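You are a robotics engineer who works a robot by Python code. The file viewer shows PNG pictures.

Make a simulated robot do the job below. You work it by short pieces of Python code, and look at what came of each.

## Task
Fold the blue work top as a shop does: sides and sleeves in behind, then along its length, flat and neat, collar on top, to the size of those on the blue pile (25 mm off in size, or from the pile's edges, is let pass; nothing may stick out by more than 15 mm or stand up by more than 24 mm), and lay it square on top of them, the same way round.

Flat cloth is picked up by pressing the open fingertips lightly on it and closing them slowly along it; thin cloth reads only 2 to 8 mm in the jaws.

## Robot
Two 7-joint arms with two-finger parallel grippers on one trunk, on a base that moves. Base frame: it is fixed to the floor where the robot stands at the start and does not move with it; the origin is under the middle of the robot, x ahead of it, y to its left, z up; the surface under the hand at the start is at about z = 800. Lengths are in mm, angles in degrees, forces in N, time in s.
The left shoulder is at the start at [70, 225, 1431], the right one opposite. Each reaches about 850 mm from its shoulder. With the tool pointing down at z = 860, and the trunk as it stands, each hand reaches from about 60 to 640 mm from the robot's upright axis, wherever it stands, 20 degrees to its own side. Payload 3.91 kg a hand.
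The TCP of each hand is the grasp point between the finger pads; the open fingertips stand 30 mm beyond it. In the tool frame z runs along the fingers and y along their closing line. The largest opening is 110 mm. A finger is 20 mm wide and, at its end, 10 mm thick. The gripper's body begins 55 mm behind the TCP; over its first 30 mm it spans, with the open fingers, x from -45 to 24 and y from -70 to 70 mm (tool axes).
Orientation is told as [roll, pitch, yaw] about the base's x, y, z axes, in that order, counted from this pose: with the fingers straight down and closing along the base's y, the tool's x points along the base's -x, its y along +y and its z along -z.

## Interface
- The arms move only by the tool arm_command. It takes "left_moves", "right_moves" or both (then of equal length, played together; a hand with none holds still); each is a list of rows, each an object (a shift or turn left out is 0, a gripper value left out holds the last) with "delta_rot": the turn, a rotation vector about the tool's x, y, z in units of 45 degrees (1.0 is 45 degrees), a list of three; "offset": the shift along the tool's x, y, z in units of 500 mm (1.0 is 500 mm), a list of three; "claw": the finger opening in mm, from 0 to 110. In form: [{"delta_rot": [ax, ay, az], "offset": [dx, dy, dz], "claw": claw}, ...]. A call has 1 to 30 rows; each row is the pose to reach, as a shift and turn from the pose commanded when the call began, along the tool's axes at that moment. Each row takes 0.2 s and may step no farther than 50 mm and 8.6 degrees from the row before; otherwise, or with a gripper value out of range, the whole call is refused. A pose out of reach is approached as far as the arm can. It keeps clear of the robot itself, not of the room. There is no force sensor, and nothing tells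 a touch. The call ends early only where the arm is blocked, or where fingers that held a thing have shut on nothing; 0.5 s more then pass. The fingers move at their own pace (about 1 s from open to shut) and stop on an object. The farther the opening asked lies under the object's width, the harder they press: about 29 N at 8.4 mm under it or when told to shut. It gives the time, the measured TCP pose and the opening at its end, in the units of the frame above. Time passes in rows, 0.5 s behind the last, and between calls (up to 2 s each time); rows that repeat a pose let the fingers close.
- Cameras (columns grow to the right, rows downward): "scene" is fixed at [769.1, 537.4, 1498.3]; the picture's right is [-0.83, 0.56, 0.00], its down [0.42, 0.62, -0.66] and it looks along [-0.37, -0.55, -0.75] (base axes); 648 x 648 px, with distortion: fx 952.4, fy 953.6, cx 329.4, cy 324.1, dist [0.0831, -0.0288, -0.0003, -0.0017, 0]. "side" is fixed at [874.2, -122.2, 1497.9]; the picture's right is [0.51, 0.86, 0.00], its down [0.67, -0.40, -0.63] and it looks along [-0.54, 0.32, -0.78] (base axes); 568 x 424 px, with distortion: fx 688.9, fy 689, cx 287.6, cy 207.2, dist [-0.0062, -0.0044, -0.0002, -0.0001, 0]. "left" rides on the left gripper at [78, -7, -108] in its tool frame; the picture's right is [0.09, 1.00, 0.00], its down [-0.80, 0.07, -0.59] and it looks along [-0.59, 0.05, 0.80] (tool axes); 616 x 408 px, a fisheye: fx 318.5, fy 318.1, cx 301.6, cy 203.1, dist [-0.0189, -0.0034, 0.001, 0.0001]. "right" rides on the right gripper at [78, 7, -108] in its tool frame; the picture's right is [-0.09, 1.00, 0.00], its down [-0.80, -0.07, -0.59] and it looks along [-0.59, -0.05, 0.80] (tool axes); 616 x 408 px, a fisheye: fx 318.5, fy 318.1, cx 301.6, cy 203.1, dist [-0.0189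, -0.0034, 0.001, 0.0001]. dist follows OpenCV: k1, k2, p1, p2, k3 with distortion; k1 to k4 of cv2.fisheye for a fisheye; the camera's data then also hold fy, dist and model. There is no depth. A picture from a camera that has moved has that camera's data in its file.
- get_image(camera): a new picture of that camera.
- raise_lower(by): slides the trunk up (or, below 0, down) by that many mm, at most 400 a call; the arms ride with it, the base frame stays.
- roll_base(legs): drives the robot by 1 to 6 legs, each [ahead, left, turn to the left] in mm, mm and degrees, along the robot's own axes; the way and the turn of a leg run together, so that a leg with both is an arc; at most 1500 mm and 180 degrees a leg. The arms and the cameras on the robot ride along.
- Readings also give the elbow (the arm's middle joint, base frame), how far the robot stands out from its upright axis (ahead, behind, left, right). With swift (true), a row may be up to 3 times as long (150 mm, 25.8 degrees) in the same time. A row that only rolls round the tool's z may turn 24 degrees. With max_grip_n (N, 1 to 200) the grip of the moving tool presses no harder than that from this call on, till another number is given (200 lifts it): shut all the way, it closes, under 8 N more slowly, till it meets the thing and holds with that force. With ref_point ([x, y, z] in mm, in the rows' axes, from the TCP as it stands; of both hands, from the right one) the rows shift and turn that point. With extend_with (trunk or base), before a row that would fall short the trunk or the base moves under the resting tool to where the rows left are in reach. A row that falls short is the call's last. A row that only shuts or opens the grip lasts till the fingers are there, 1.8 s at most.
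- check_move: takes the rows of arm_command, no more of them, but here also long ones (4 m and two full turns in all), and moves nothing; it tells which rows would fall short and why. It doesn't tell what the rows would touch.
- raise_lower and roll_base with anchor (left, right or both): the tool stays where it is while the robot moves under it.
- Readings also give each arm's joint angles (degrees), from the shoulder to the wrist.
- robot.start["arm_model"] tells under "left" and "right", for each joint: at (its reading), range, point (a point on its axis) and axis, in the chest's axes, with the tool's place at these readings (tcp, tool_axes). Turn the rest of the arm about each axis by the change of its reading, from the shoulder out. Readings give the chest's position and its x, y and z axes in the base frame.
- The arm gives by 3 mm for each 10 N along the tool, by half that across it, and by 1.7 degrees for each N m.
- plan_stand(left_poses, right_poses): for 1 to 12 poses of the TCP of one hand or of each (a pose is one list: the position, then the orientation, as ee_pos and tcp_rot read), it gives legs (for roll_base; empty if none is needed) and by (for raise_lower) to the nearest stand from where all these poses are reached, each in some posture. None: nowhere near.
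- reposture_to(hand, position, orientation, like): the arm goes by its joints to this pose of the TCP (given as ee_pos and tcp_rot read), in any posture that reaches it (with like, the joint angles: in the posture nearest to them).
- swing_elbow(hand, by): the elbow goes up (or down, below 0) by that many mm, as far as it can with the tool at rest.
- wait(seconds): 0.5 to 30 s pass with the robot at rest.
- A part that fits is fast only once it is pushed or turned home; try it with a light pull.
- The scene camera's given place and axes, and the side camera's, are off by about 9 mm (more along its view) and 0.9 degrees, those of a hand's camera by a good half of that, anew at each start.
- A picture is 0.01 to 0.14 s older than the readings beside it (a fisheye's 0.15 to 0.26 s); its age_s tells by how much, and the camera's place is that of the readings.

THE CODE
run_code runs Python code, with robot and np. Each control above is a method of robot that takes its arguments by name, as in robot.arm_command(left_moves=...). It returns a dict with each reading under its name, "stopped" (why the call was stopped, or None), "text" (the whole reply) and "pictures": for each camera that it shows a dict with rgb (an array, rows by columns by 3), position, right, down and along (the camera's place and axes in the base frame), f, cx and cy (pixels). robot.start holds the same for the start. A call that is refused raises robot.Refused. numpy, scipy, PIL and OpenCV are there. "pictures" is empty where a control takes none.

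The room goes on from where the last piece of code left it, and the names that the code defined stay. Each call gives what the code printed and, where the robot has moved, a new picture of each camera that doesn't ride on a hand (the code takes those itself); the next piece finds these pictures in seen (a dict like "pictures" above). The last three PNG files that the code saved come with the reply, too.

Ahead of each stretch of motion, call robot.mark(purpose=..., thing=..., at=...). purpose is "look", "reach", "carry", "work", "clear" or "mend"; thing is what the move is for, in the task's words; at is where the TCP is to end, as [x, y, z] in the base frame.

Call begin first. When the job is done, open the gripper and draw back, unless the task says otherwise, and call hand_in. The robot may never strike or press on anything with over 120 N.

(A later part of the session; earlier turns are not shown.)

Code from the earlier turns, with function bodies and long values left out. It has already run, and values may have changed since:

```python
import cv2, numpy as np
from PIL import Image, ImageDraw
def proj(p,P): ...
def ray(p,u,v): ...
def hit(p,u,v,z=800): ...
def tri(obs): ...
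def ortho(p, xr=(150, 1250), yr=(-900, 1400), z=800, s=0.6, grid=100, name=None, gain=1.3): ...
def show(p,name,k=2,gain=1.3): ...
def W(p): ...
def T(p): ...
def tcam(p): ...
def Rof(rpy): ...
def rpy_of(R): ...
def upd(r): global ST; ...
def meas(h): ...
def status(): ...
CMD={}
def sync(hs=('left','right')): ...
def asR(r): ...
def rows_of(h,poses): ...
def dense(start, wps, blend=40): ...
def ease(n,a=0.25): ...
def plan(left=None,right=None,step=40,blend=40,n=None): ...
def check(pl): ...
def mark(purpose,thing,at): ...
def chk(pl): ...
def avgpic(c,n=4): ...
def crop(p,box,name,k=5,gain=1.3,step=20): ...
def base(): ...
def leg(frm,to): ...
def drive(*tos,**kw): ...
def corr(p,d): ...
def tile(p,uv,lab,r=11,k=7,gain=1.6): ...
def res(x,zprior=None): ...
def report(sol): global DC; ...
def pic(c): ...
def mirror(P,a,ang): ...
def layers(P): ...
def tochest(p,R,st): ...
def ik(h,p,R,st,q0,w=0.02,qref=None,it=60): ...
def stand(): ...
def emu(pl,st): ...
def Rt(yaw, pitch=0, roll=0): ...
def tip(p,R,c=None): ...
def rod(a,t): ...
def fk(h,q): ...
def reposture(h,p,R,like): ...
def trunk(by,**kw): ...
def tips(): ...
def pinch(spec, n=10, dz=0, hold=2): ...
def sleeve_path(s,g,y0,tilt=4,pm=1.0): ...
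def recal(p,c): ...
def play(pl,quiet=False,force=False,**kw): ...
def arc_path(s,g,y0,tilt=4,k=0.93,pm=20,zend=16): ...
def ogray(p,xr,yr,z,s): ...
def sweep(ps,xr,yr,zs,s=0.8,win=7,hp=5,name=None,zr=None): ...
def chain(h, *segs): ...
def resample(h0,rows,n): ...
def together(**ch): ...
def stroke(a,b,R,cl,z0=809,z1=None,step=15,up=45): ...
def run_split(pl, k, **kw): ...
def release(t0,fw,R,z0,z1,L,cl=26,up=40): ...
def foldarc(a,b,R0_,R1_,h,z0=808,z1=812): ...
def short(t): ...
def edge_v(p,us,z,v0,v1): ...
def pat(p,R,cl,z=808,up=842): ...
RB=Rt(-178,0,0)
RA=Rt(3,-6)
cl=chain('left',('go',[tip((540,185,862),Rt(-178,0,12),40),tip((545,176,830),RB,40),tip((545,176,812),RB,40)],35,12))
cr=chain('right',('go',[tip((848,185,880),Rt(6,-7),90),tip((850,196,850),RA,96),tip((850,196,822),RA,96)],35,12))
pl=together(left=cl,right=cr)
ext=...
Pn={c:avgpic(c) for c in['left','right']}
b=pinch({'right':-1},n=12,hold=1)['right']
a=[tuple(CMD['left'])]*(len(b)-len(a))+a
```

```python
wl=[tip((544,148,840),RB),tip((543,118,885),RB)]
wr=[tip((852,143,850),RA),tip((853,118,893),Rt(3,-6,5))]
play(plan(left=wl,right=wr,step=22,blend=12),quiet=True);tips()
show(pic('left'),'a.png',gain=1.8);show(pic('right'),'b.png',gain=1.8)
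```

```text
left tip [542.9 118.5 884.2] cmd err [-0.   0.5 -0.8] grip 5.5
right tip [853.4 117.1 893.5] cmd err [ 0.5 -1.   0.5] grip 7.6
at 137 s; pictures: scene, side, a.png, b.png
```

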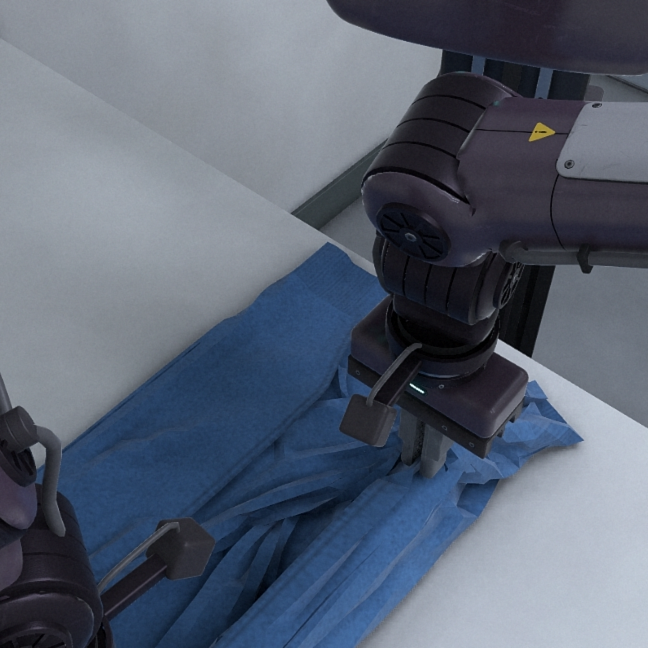

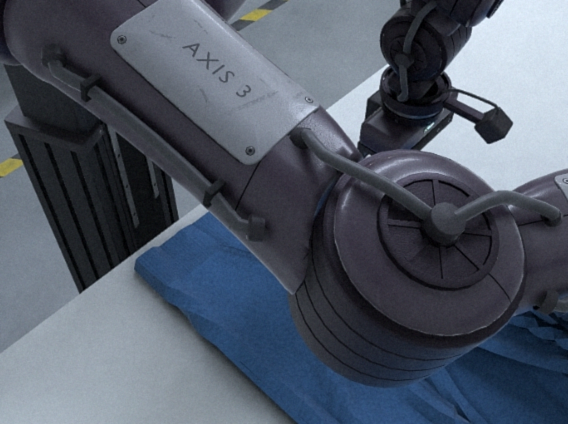

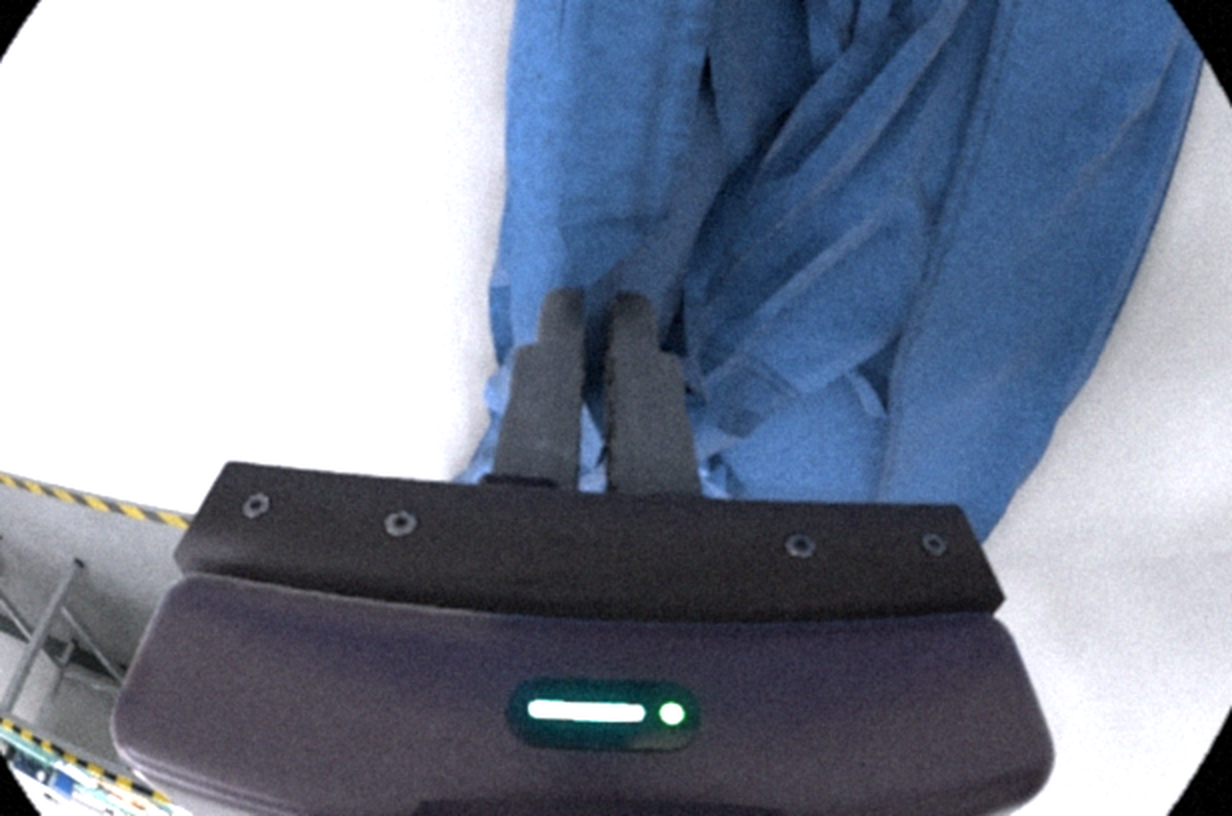

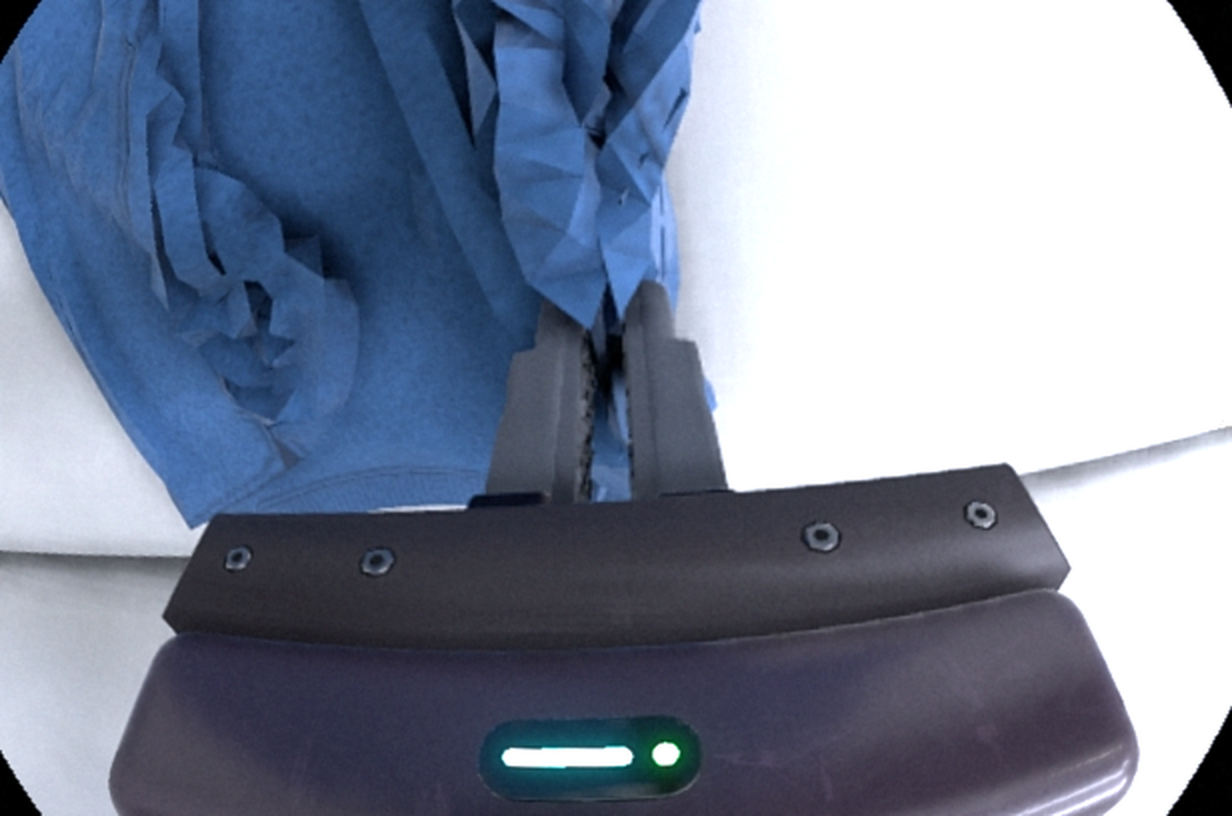

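```python
mark('mend','left side of the blue work top',(545,180,835))
wl=[tip((544,150,842),RB),tip((545,164,808),RB)]
wr=[tip((852,140,860),RA),tip((852,150,835),RA)]
pl=plan(left=wl,right=wr,step=22,blend=12)
op=[tip((545,164+(c-5)/2,805.2),RB,c) for c in(12,20,28,36,44)]+[tip((545,186,812),RB,46),tip((545,186,835),RB,46),tip((545,186,860),RB,46)]
pl['left']+=op;pl['right']+=[pl['right'][-1]]*len(op)
play(pl,quiet=True);tips()
Po={c:avgpic(c) for c in['left','scene','side']}
show(Po['left'],'a.png',gain=1.8)
ortho(Po['left'],xr=(330,640),yr=(-50,280),z=809,s=3,grid=20,gain=1.9,name='b.png')
```

```text
left tip [544.6 187.4 859.4] cmd err [-0.3  1.5 -0.6] grip 47.1
right tip [852.2 150.8 834.9] cmd err [ 0.3  0.6 -0.1] grip 7.6
at 141 s; pictures: scene, side, a.png, b.png
```

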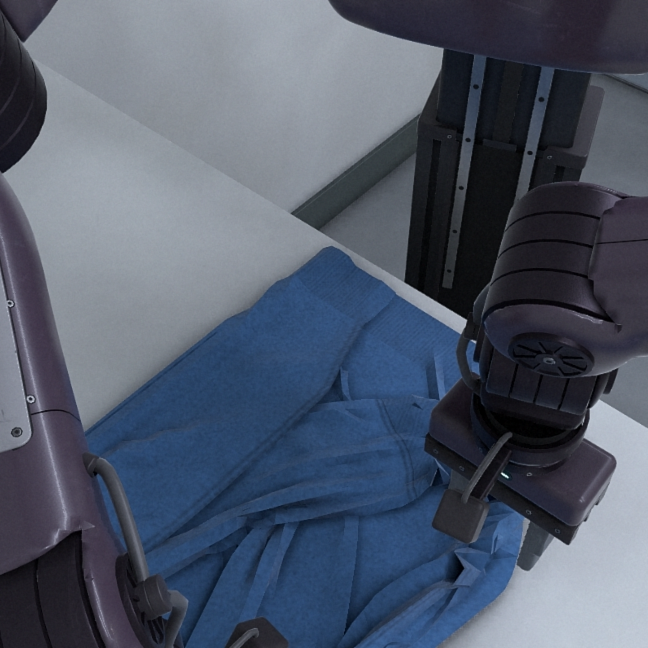

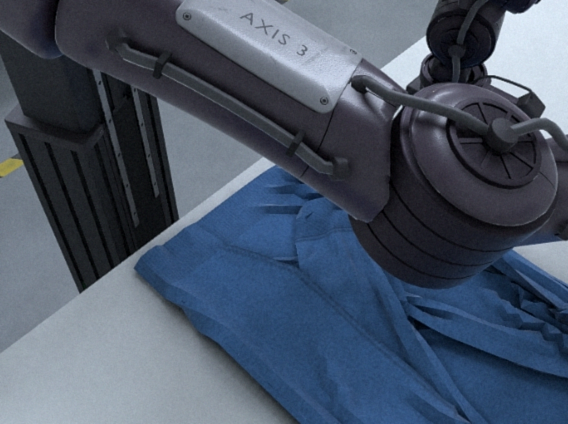

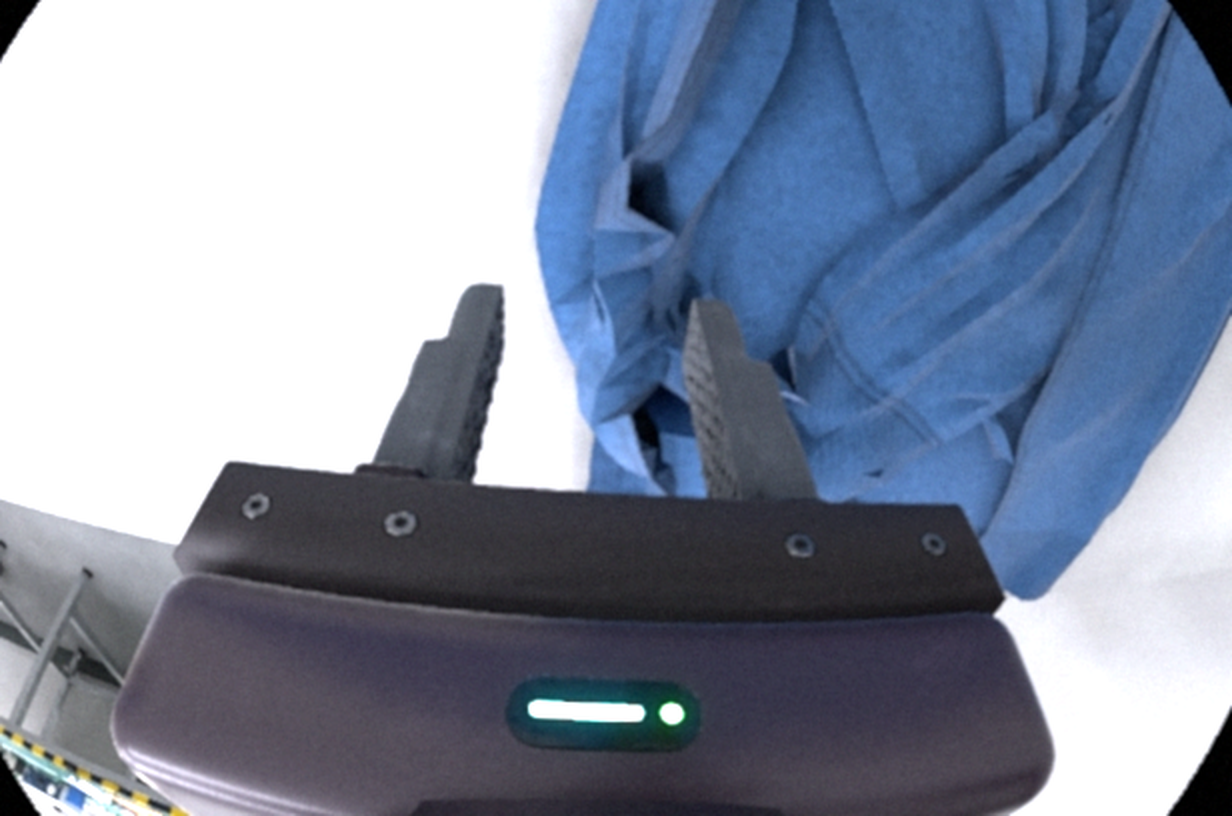

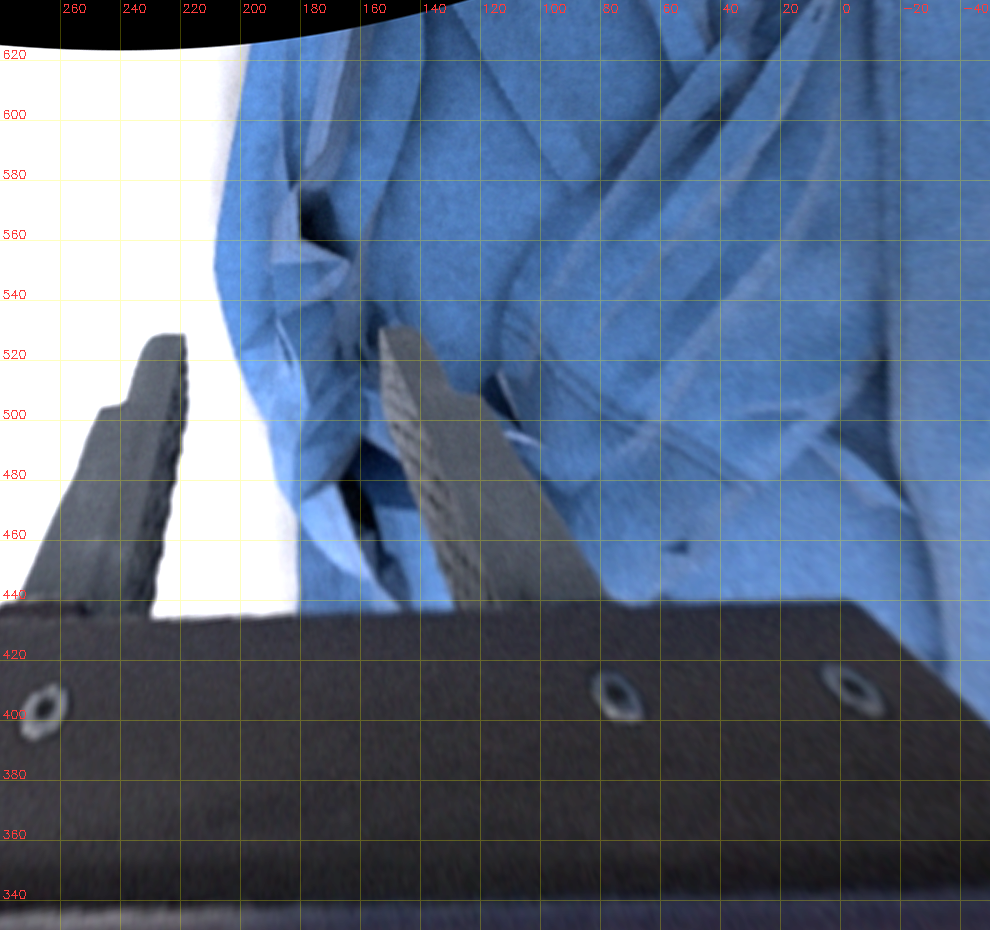

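```python
pl=plan(left=[tip((470,330,900),Rt(-150,0,0),50)],step=40)
print(short(chk(pl)))
mark('mend','hem corner of the blue work top',(470,330,930))
play(pl,quiet=True);tips()
Pp={c:avgpic(c) for c in['left','scene','side']}
show(Pp['left'],'a.png',gain=1.8)
a=ortho(Pp['scene'],xr=(320,700),yr=(-60,270),z=810,s=2.1,grid=20,gain=1.9);b=ortho(Pp['left'],xr=(320,700),yr=(-60,270),z=810,s=2.1,grid=20,gain=1.9)
Image.fromarray(np.hstack([a,b])).save('b.png')
crop(Pp['scene'],(300,300,648,648),'c.png',k=3,gain=2)
```

```text
OK
left tip [470.8 331.1 899.3] cmd err [ 0.8  1.3 -0.7] grip 50.1
right tip [852.2 150.9 835.4] cmd err [0.3 0.8 0.4] grip 7.6
at 142 s; pictures: scene, side, a.png, b.png, c.png
```

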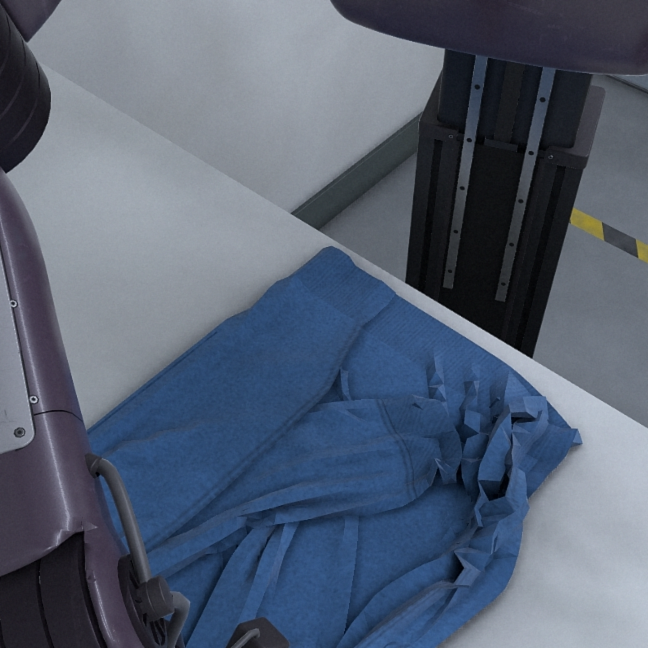

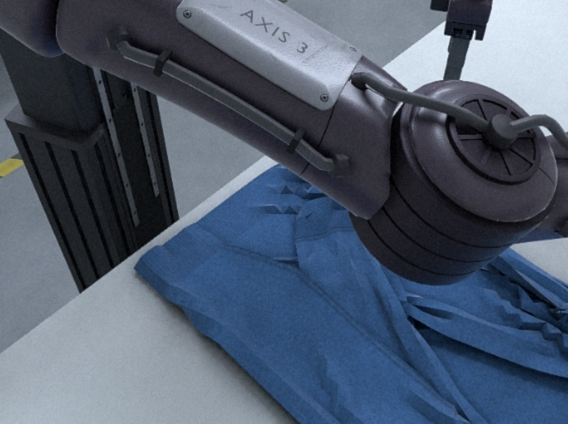

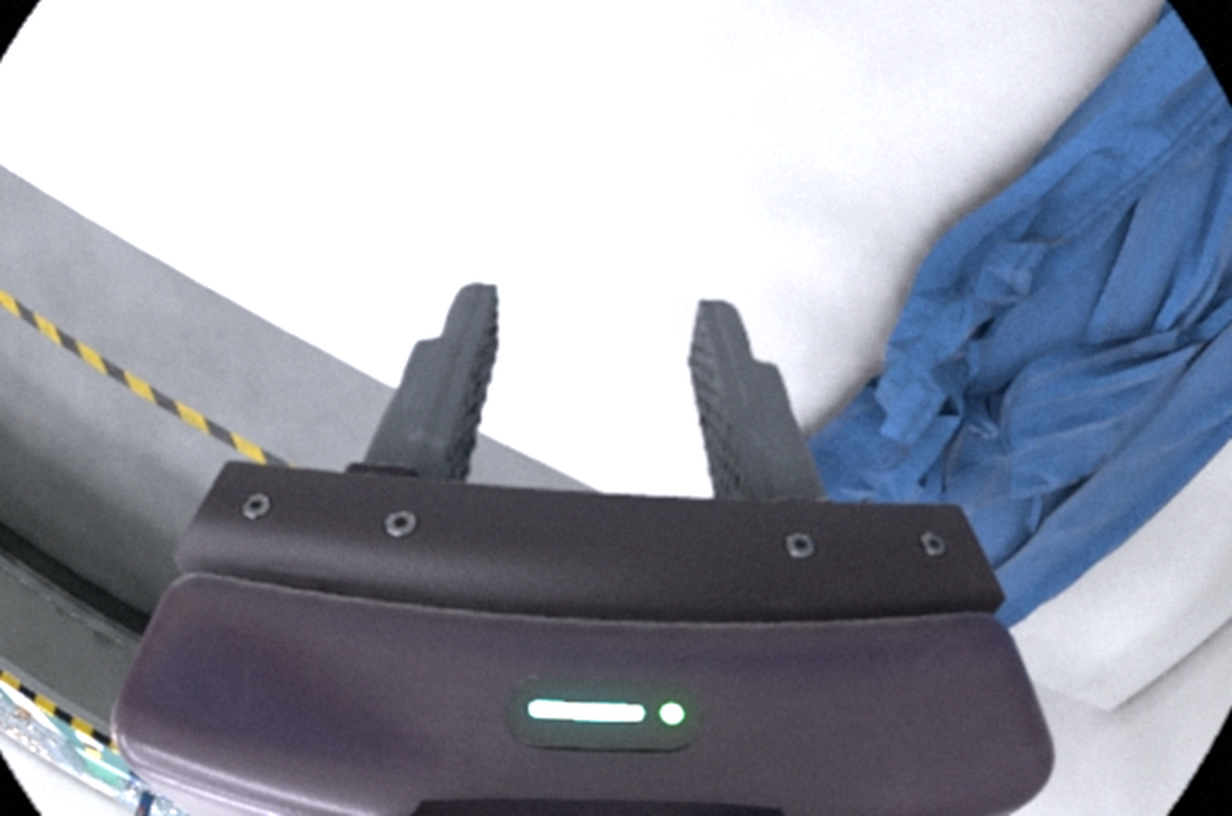

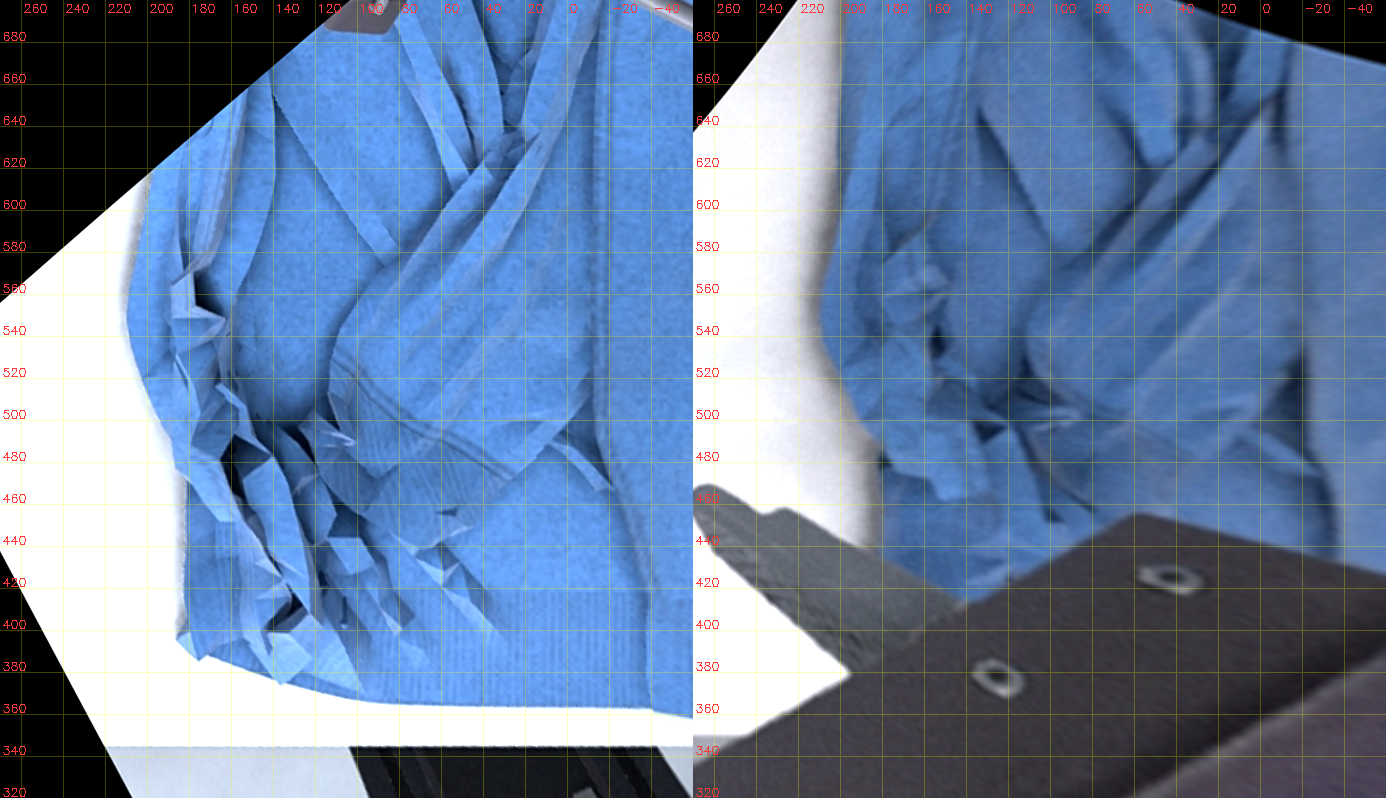

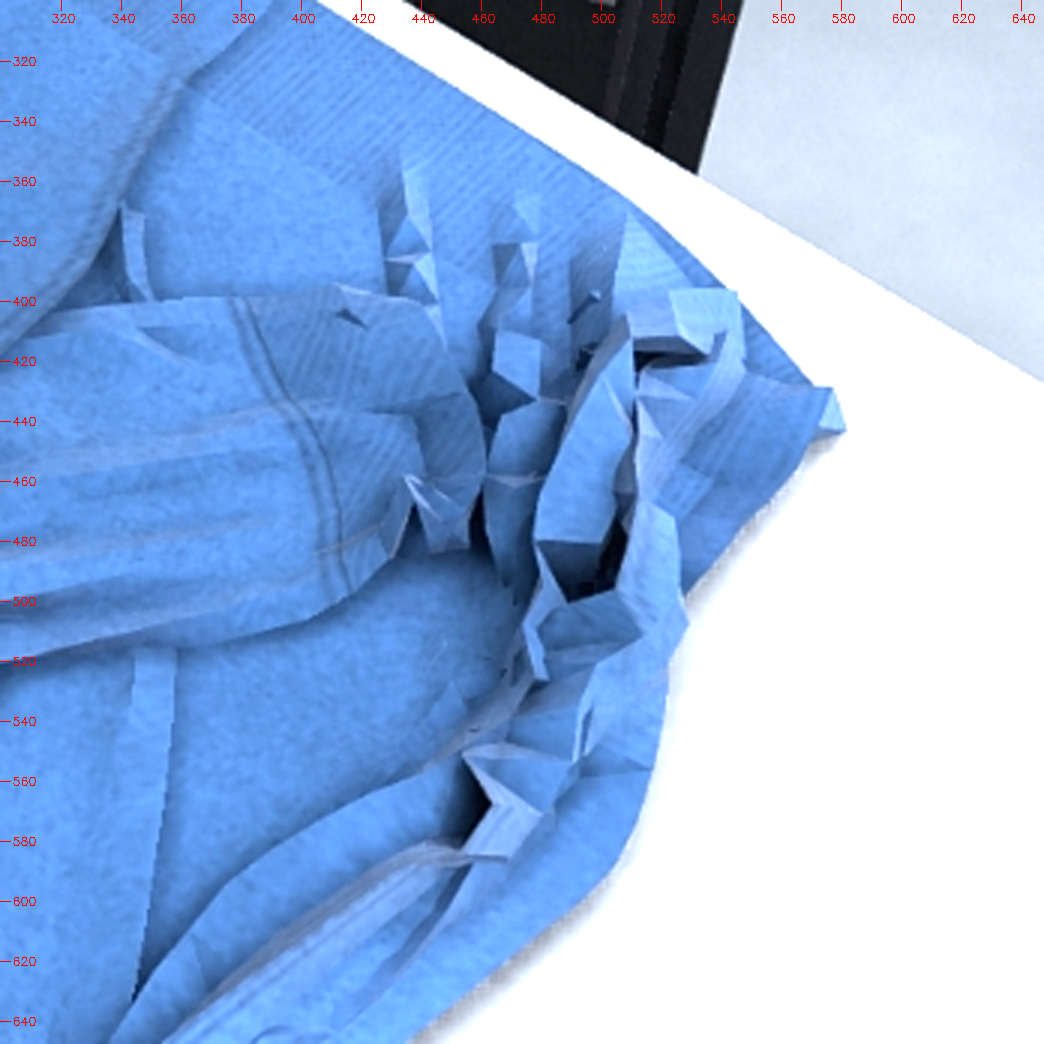

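```python
RB=Rt(-178)
for st in([200,-45,30,1309],[185,-50,32,1309],[215,-45,28,1309]):
    wl=[tip((430,200,870),RB,40),tip((430,150,860),RB),tip((430,150,808),RB),tip((400,200,850),RB),tip((395,245,815),RB),tip((400,150,890),RB),tip((405,70,850),RB),tip((405,45,815),RB),tip((405,30,850),RB)]
    wr=[tip((852,150,835),RA)]*3+[tip((852,160,850),RA),tip((852,170,835),RA),tip((853,118,893),RA),tip((851,85,880),Rt(3,-6,20)),tip((851,55,828),Rt(3,-6,38)),tip((851,20,860),Rt(3,-6,38))]
    print(st,short(chk(emu({'left':wl,'right':wr},st))))
```

```text
[200, -45, 30, 1309] OK
[185, -50, 32, 1309] OK
[215, -45, 28, 1309] OK
at 142 s; pictures: scene, side
```

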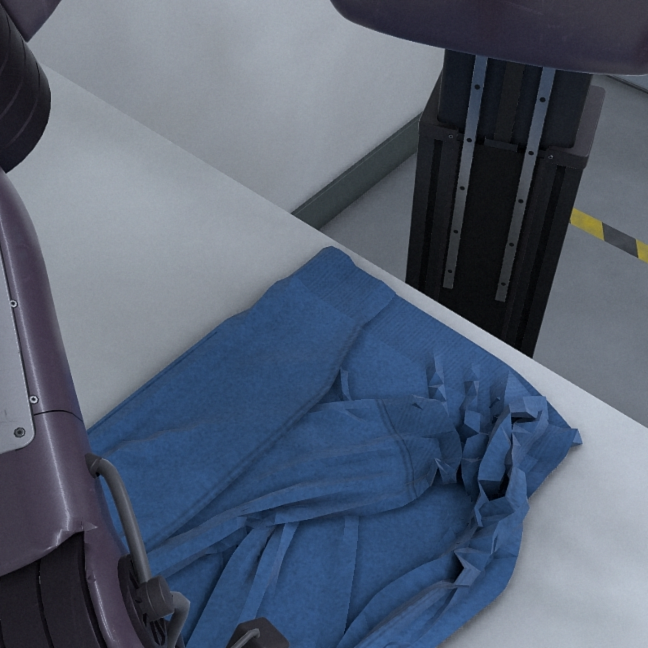

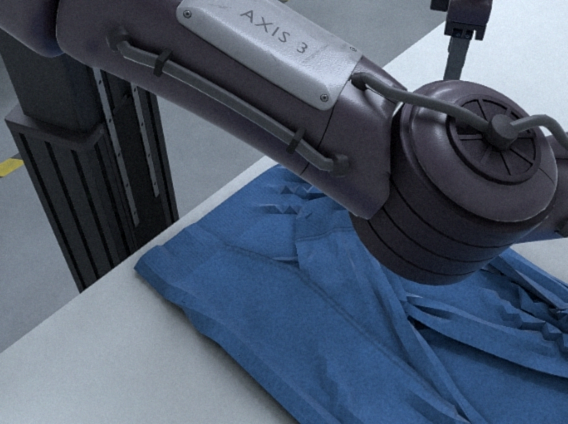

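```python
mark('mend','hem corner of the blue work top',(430,155,900))
drive((200,-42,29),anchor='right');tips()
play(plan(left=[tip((400,230,890),Rt(-165),44),tip((432,155,875),RB,40)],step=40),quiet=True);tips()
Pq={c:avgpic(c) for c in['left','side']}
show(Pq['left'],'a.png',gain=1.8)
Z,Q=sweep([Pq['left'],Pp['scene']],(340,540),(40,230),np.arange(796,846,1.0),win=3,hp=5,s=1.6,name='t.png')
im=np.array(Image.open('t.png'));Image.fromarray(cv2.resize(im,None,fx=2.2,fy=2.2)).save('b.png')
Image.fromarray(np.hstack([ortho(p,xr=(340,540),yr=(40,230),z=818,s=3.5,grid=20,gain=1.9) for p in(Pq['left'],Pp['scene'])])).save('c.png')
```

```text
left [386.5 326.3 929.1] [   0.2   -0.2 -145.2] grip 50.1 q [95.7, 66.0, -124.1, 131.7, -65.9, -17.0, -20.6] elbow [ 188.  502. 1309.]
right [850.1 150.8 864.4] [ 0.2 -6.   3.1] grip 7.6 q [72.1, 1.2, -90.2, 23.3, -68.5, -10.6, 134.1] elbow [ 637.  -60. 1214.]
t 144.3 base [224.  -28.7] 26.7 chest z 1306.5 stopped None
left tip [386.5 326.1 899.1] cmd err [0. 0. 0.] grip 50.1
right tip [853.2 151.1 834.6] cmd err [0. 0. 0.] grip 7.6
left tip [431.6 153.6 875.4] cmd err [-0.4 -1.4  0.4] grip 40.9
right tip [853.2 150.3 835.2] cmd err [-0.1 -0.8  0.6] grip 7.6
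at 146 s; pictures: scene, side, t.png, b.png, c.png
```

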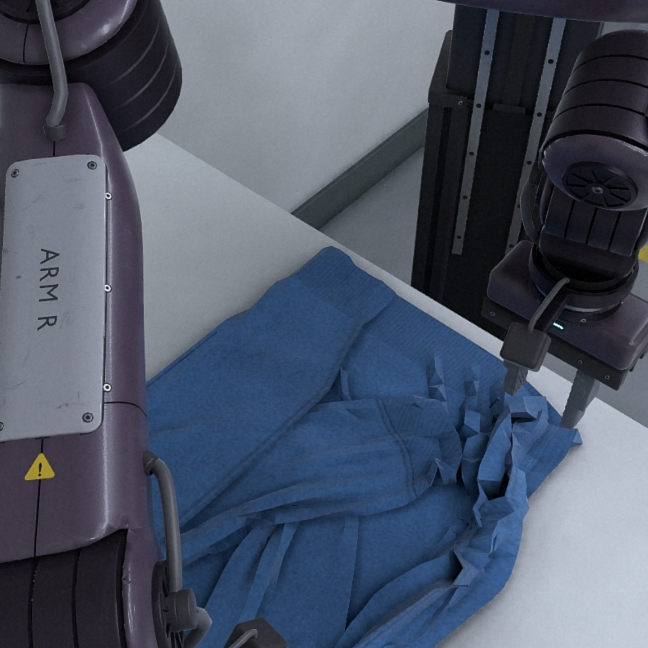

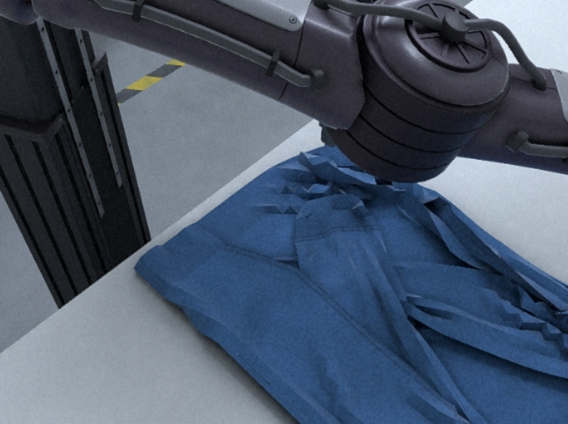

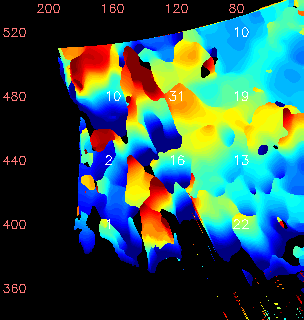

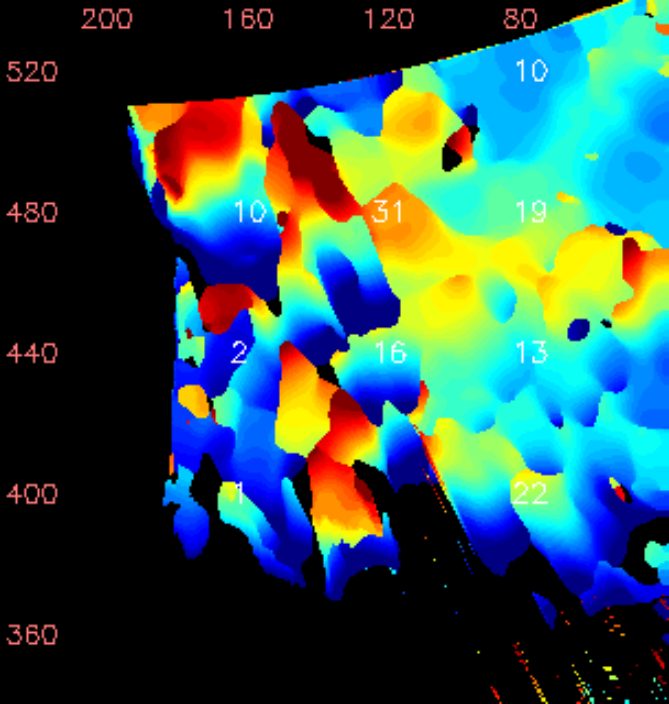

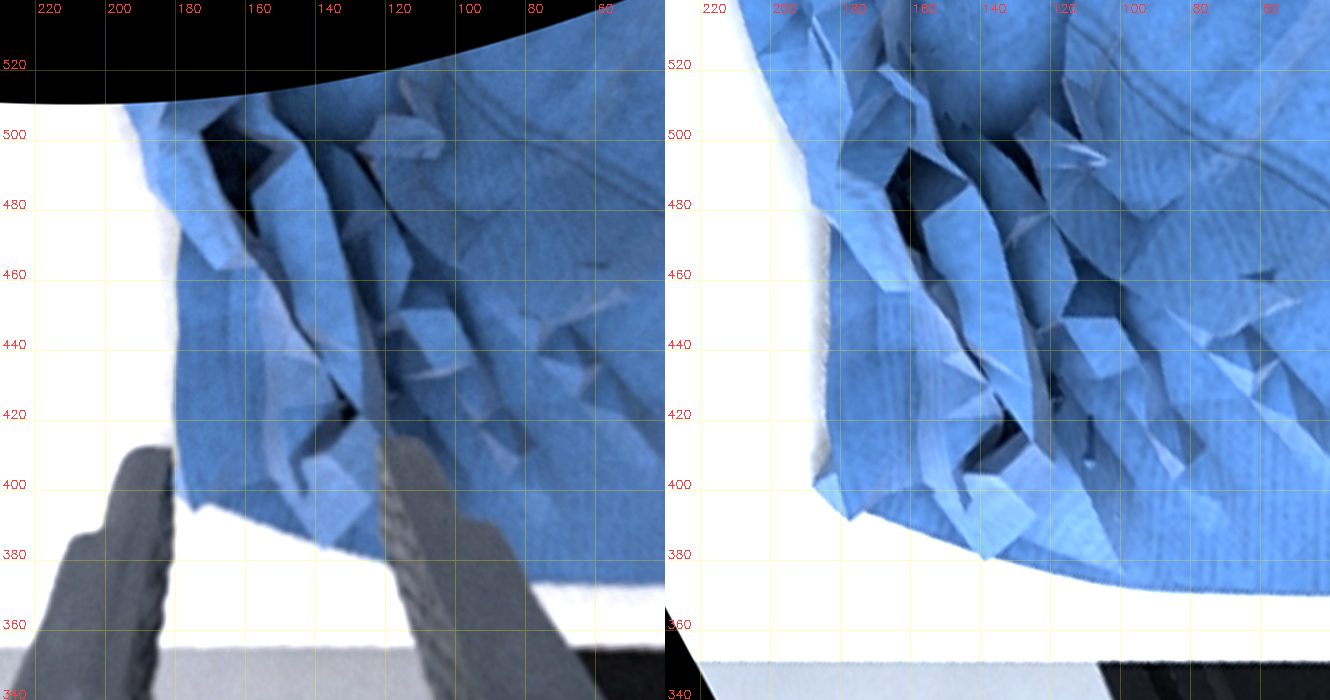

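```python
status(); tips(); print(stand())
ps=avgpic('scene'); pd=avgpic('side'); pl_=avgpic('left'); pr_=avgpic('right')
show(ps,'a.png',1.5,1.3)
show(pl_,'b.png',2,1.3)
ortho(ps,(330,800),(-200,330),806,2,50,'c.png',1.5)
```

```text
left [431.6 153.6 905.4] [   0.     0.  -178.2] grip 40.9 q [85.4, 22.7, -117.4, 125.6, -68.0, -20.4, -14.8] elbow [ 393.  416. 1274.]
right [850. 150. 865.] [ 0.2 -6.1  3.1] grip 7.6 q [72.1, 1.5, -90.1, 23.9, -68.6, -10.8, 134.3] elbow [ 638.  -61. 1214.]
t 146.3 base [224.  -28.6] 26.7 chest z 1306.4 stopped None
left tip [431.6 153.6 875.4] cmd err [-0.4 -1.4  0.4] grip 40.9
right tip [853.2 150.3 835.2] cmd err [-0.1 -0.8  0.6] grip 7.6
[np.float64(224.0422988946101), np.float64(-28.559557174756474), np.float64(26.700000000000003), 1306.4]
at 146 s; pictures: a.png, b.png, c.png
```

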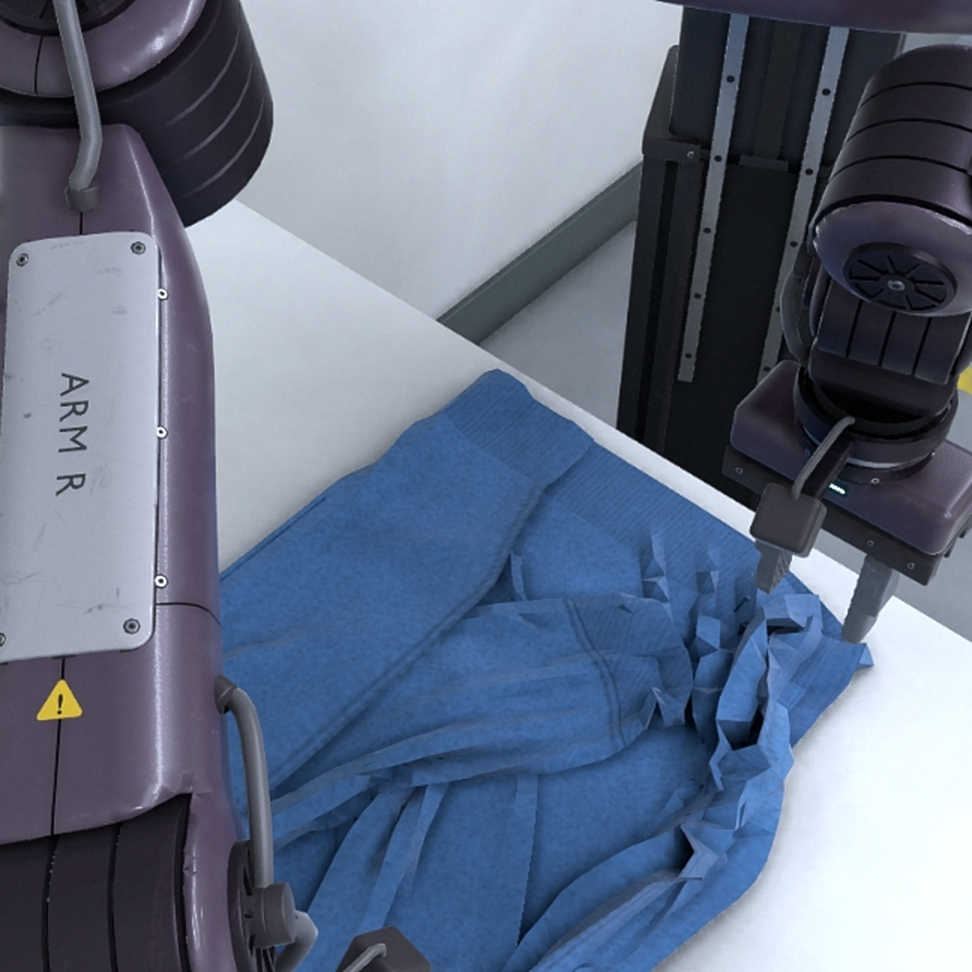

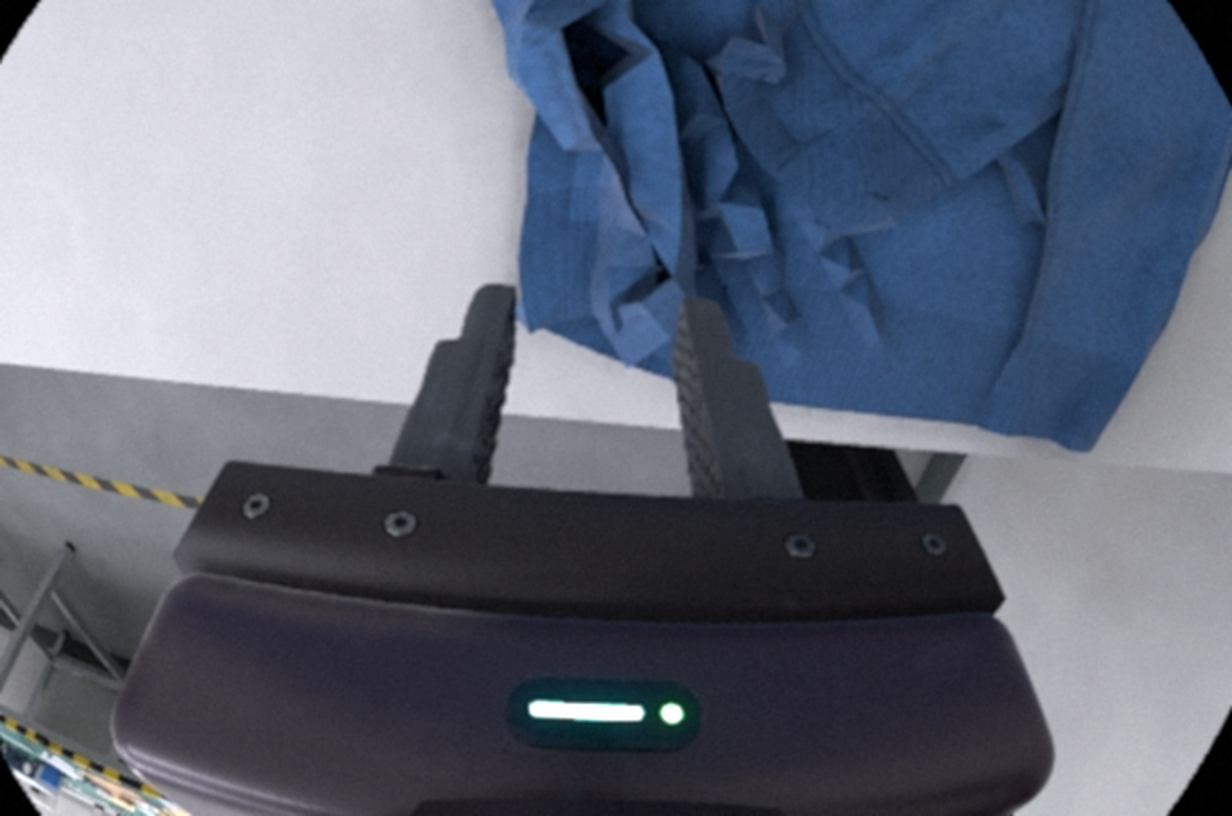

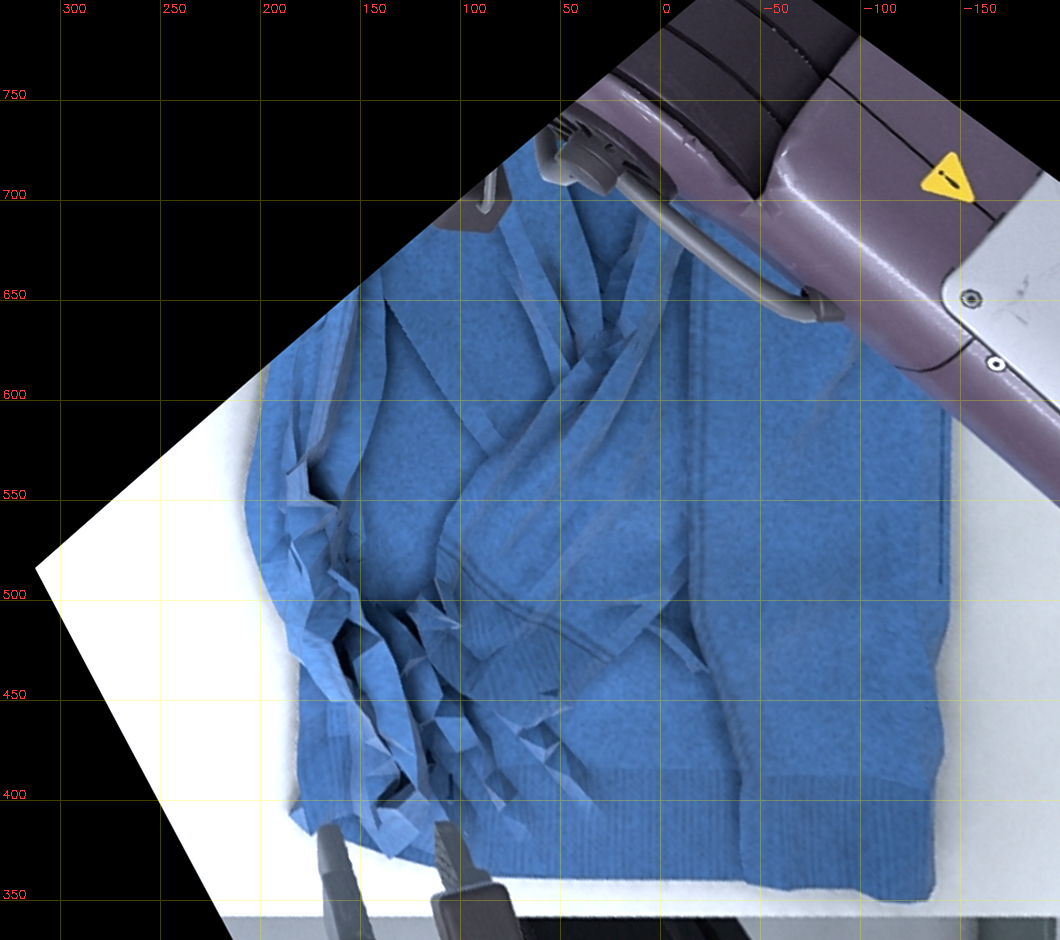

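```python
import inspect
crop(ps,(400,330,620,640),'a.png',3.3,1.5)
crop(pl_,(230,0,460,220),'b.png',4.5,1.5)
show(pd,'c.png',2,1.3)
```

```text
at 146 s; pictures: a.png, b.png, c.png
```

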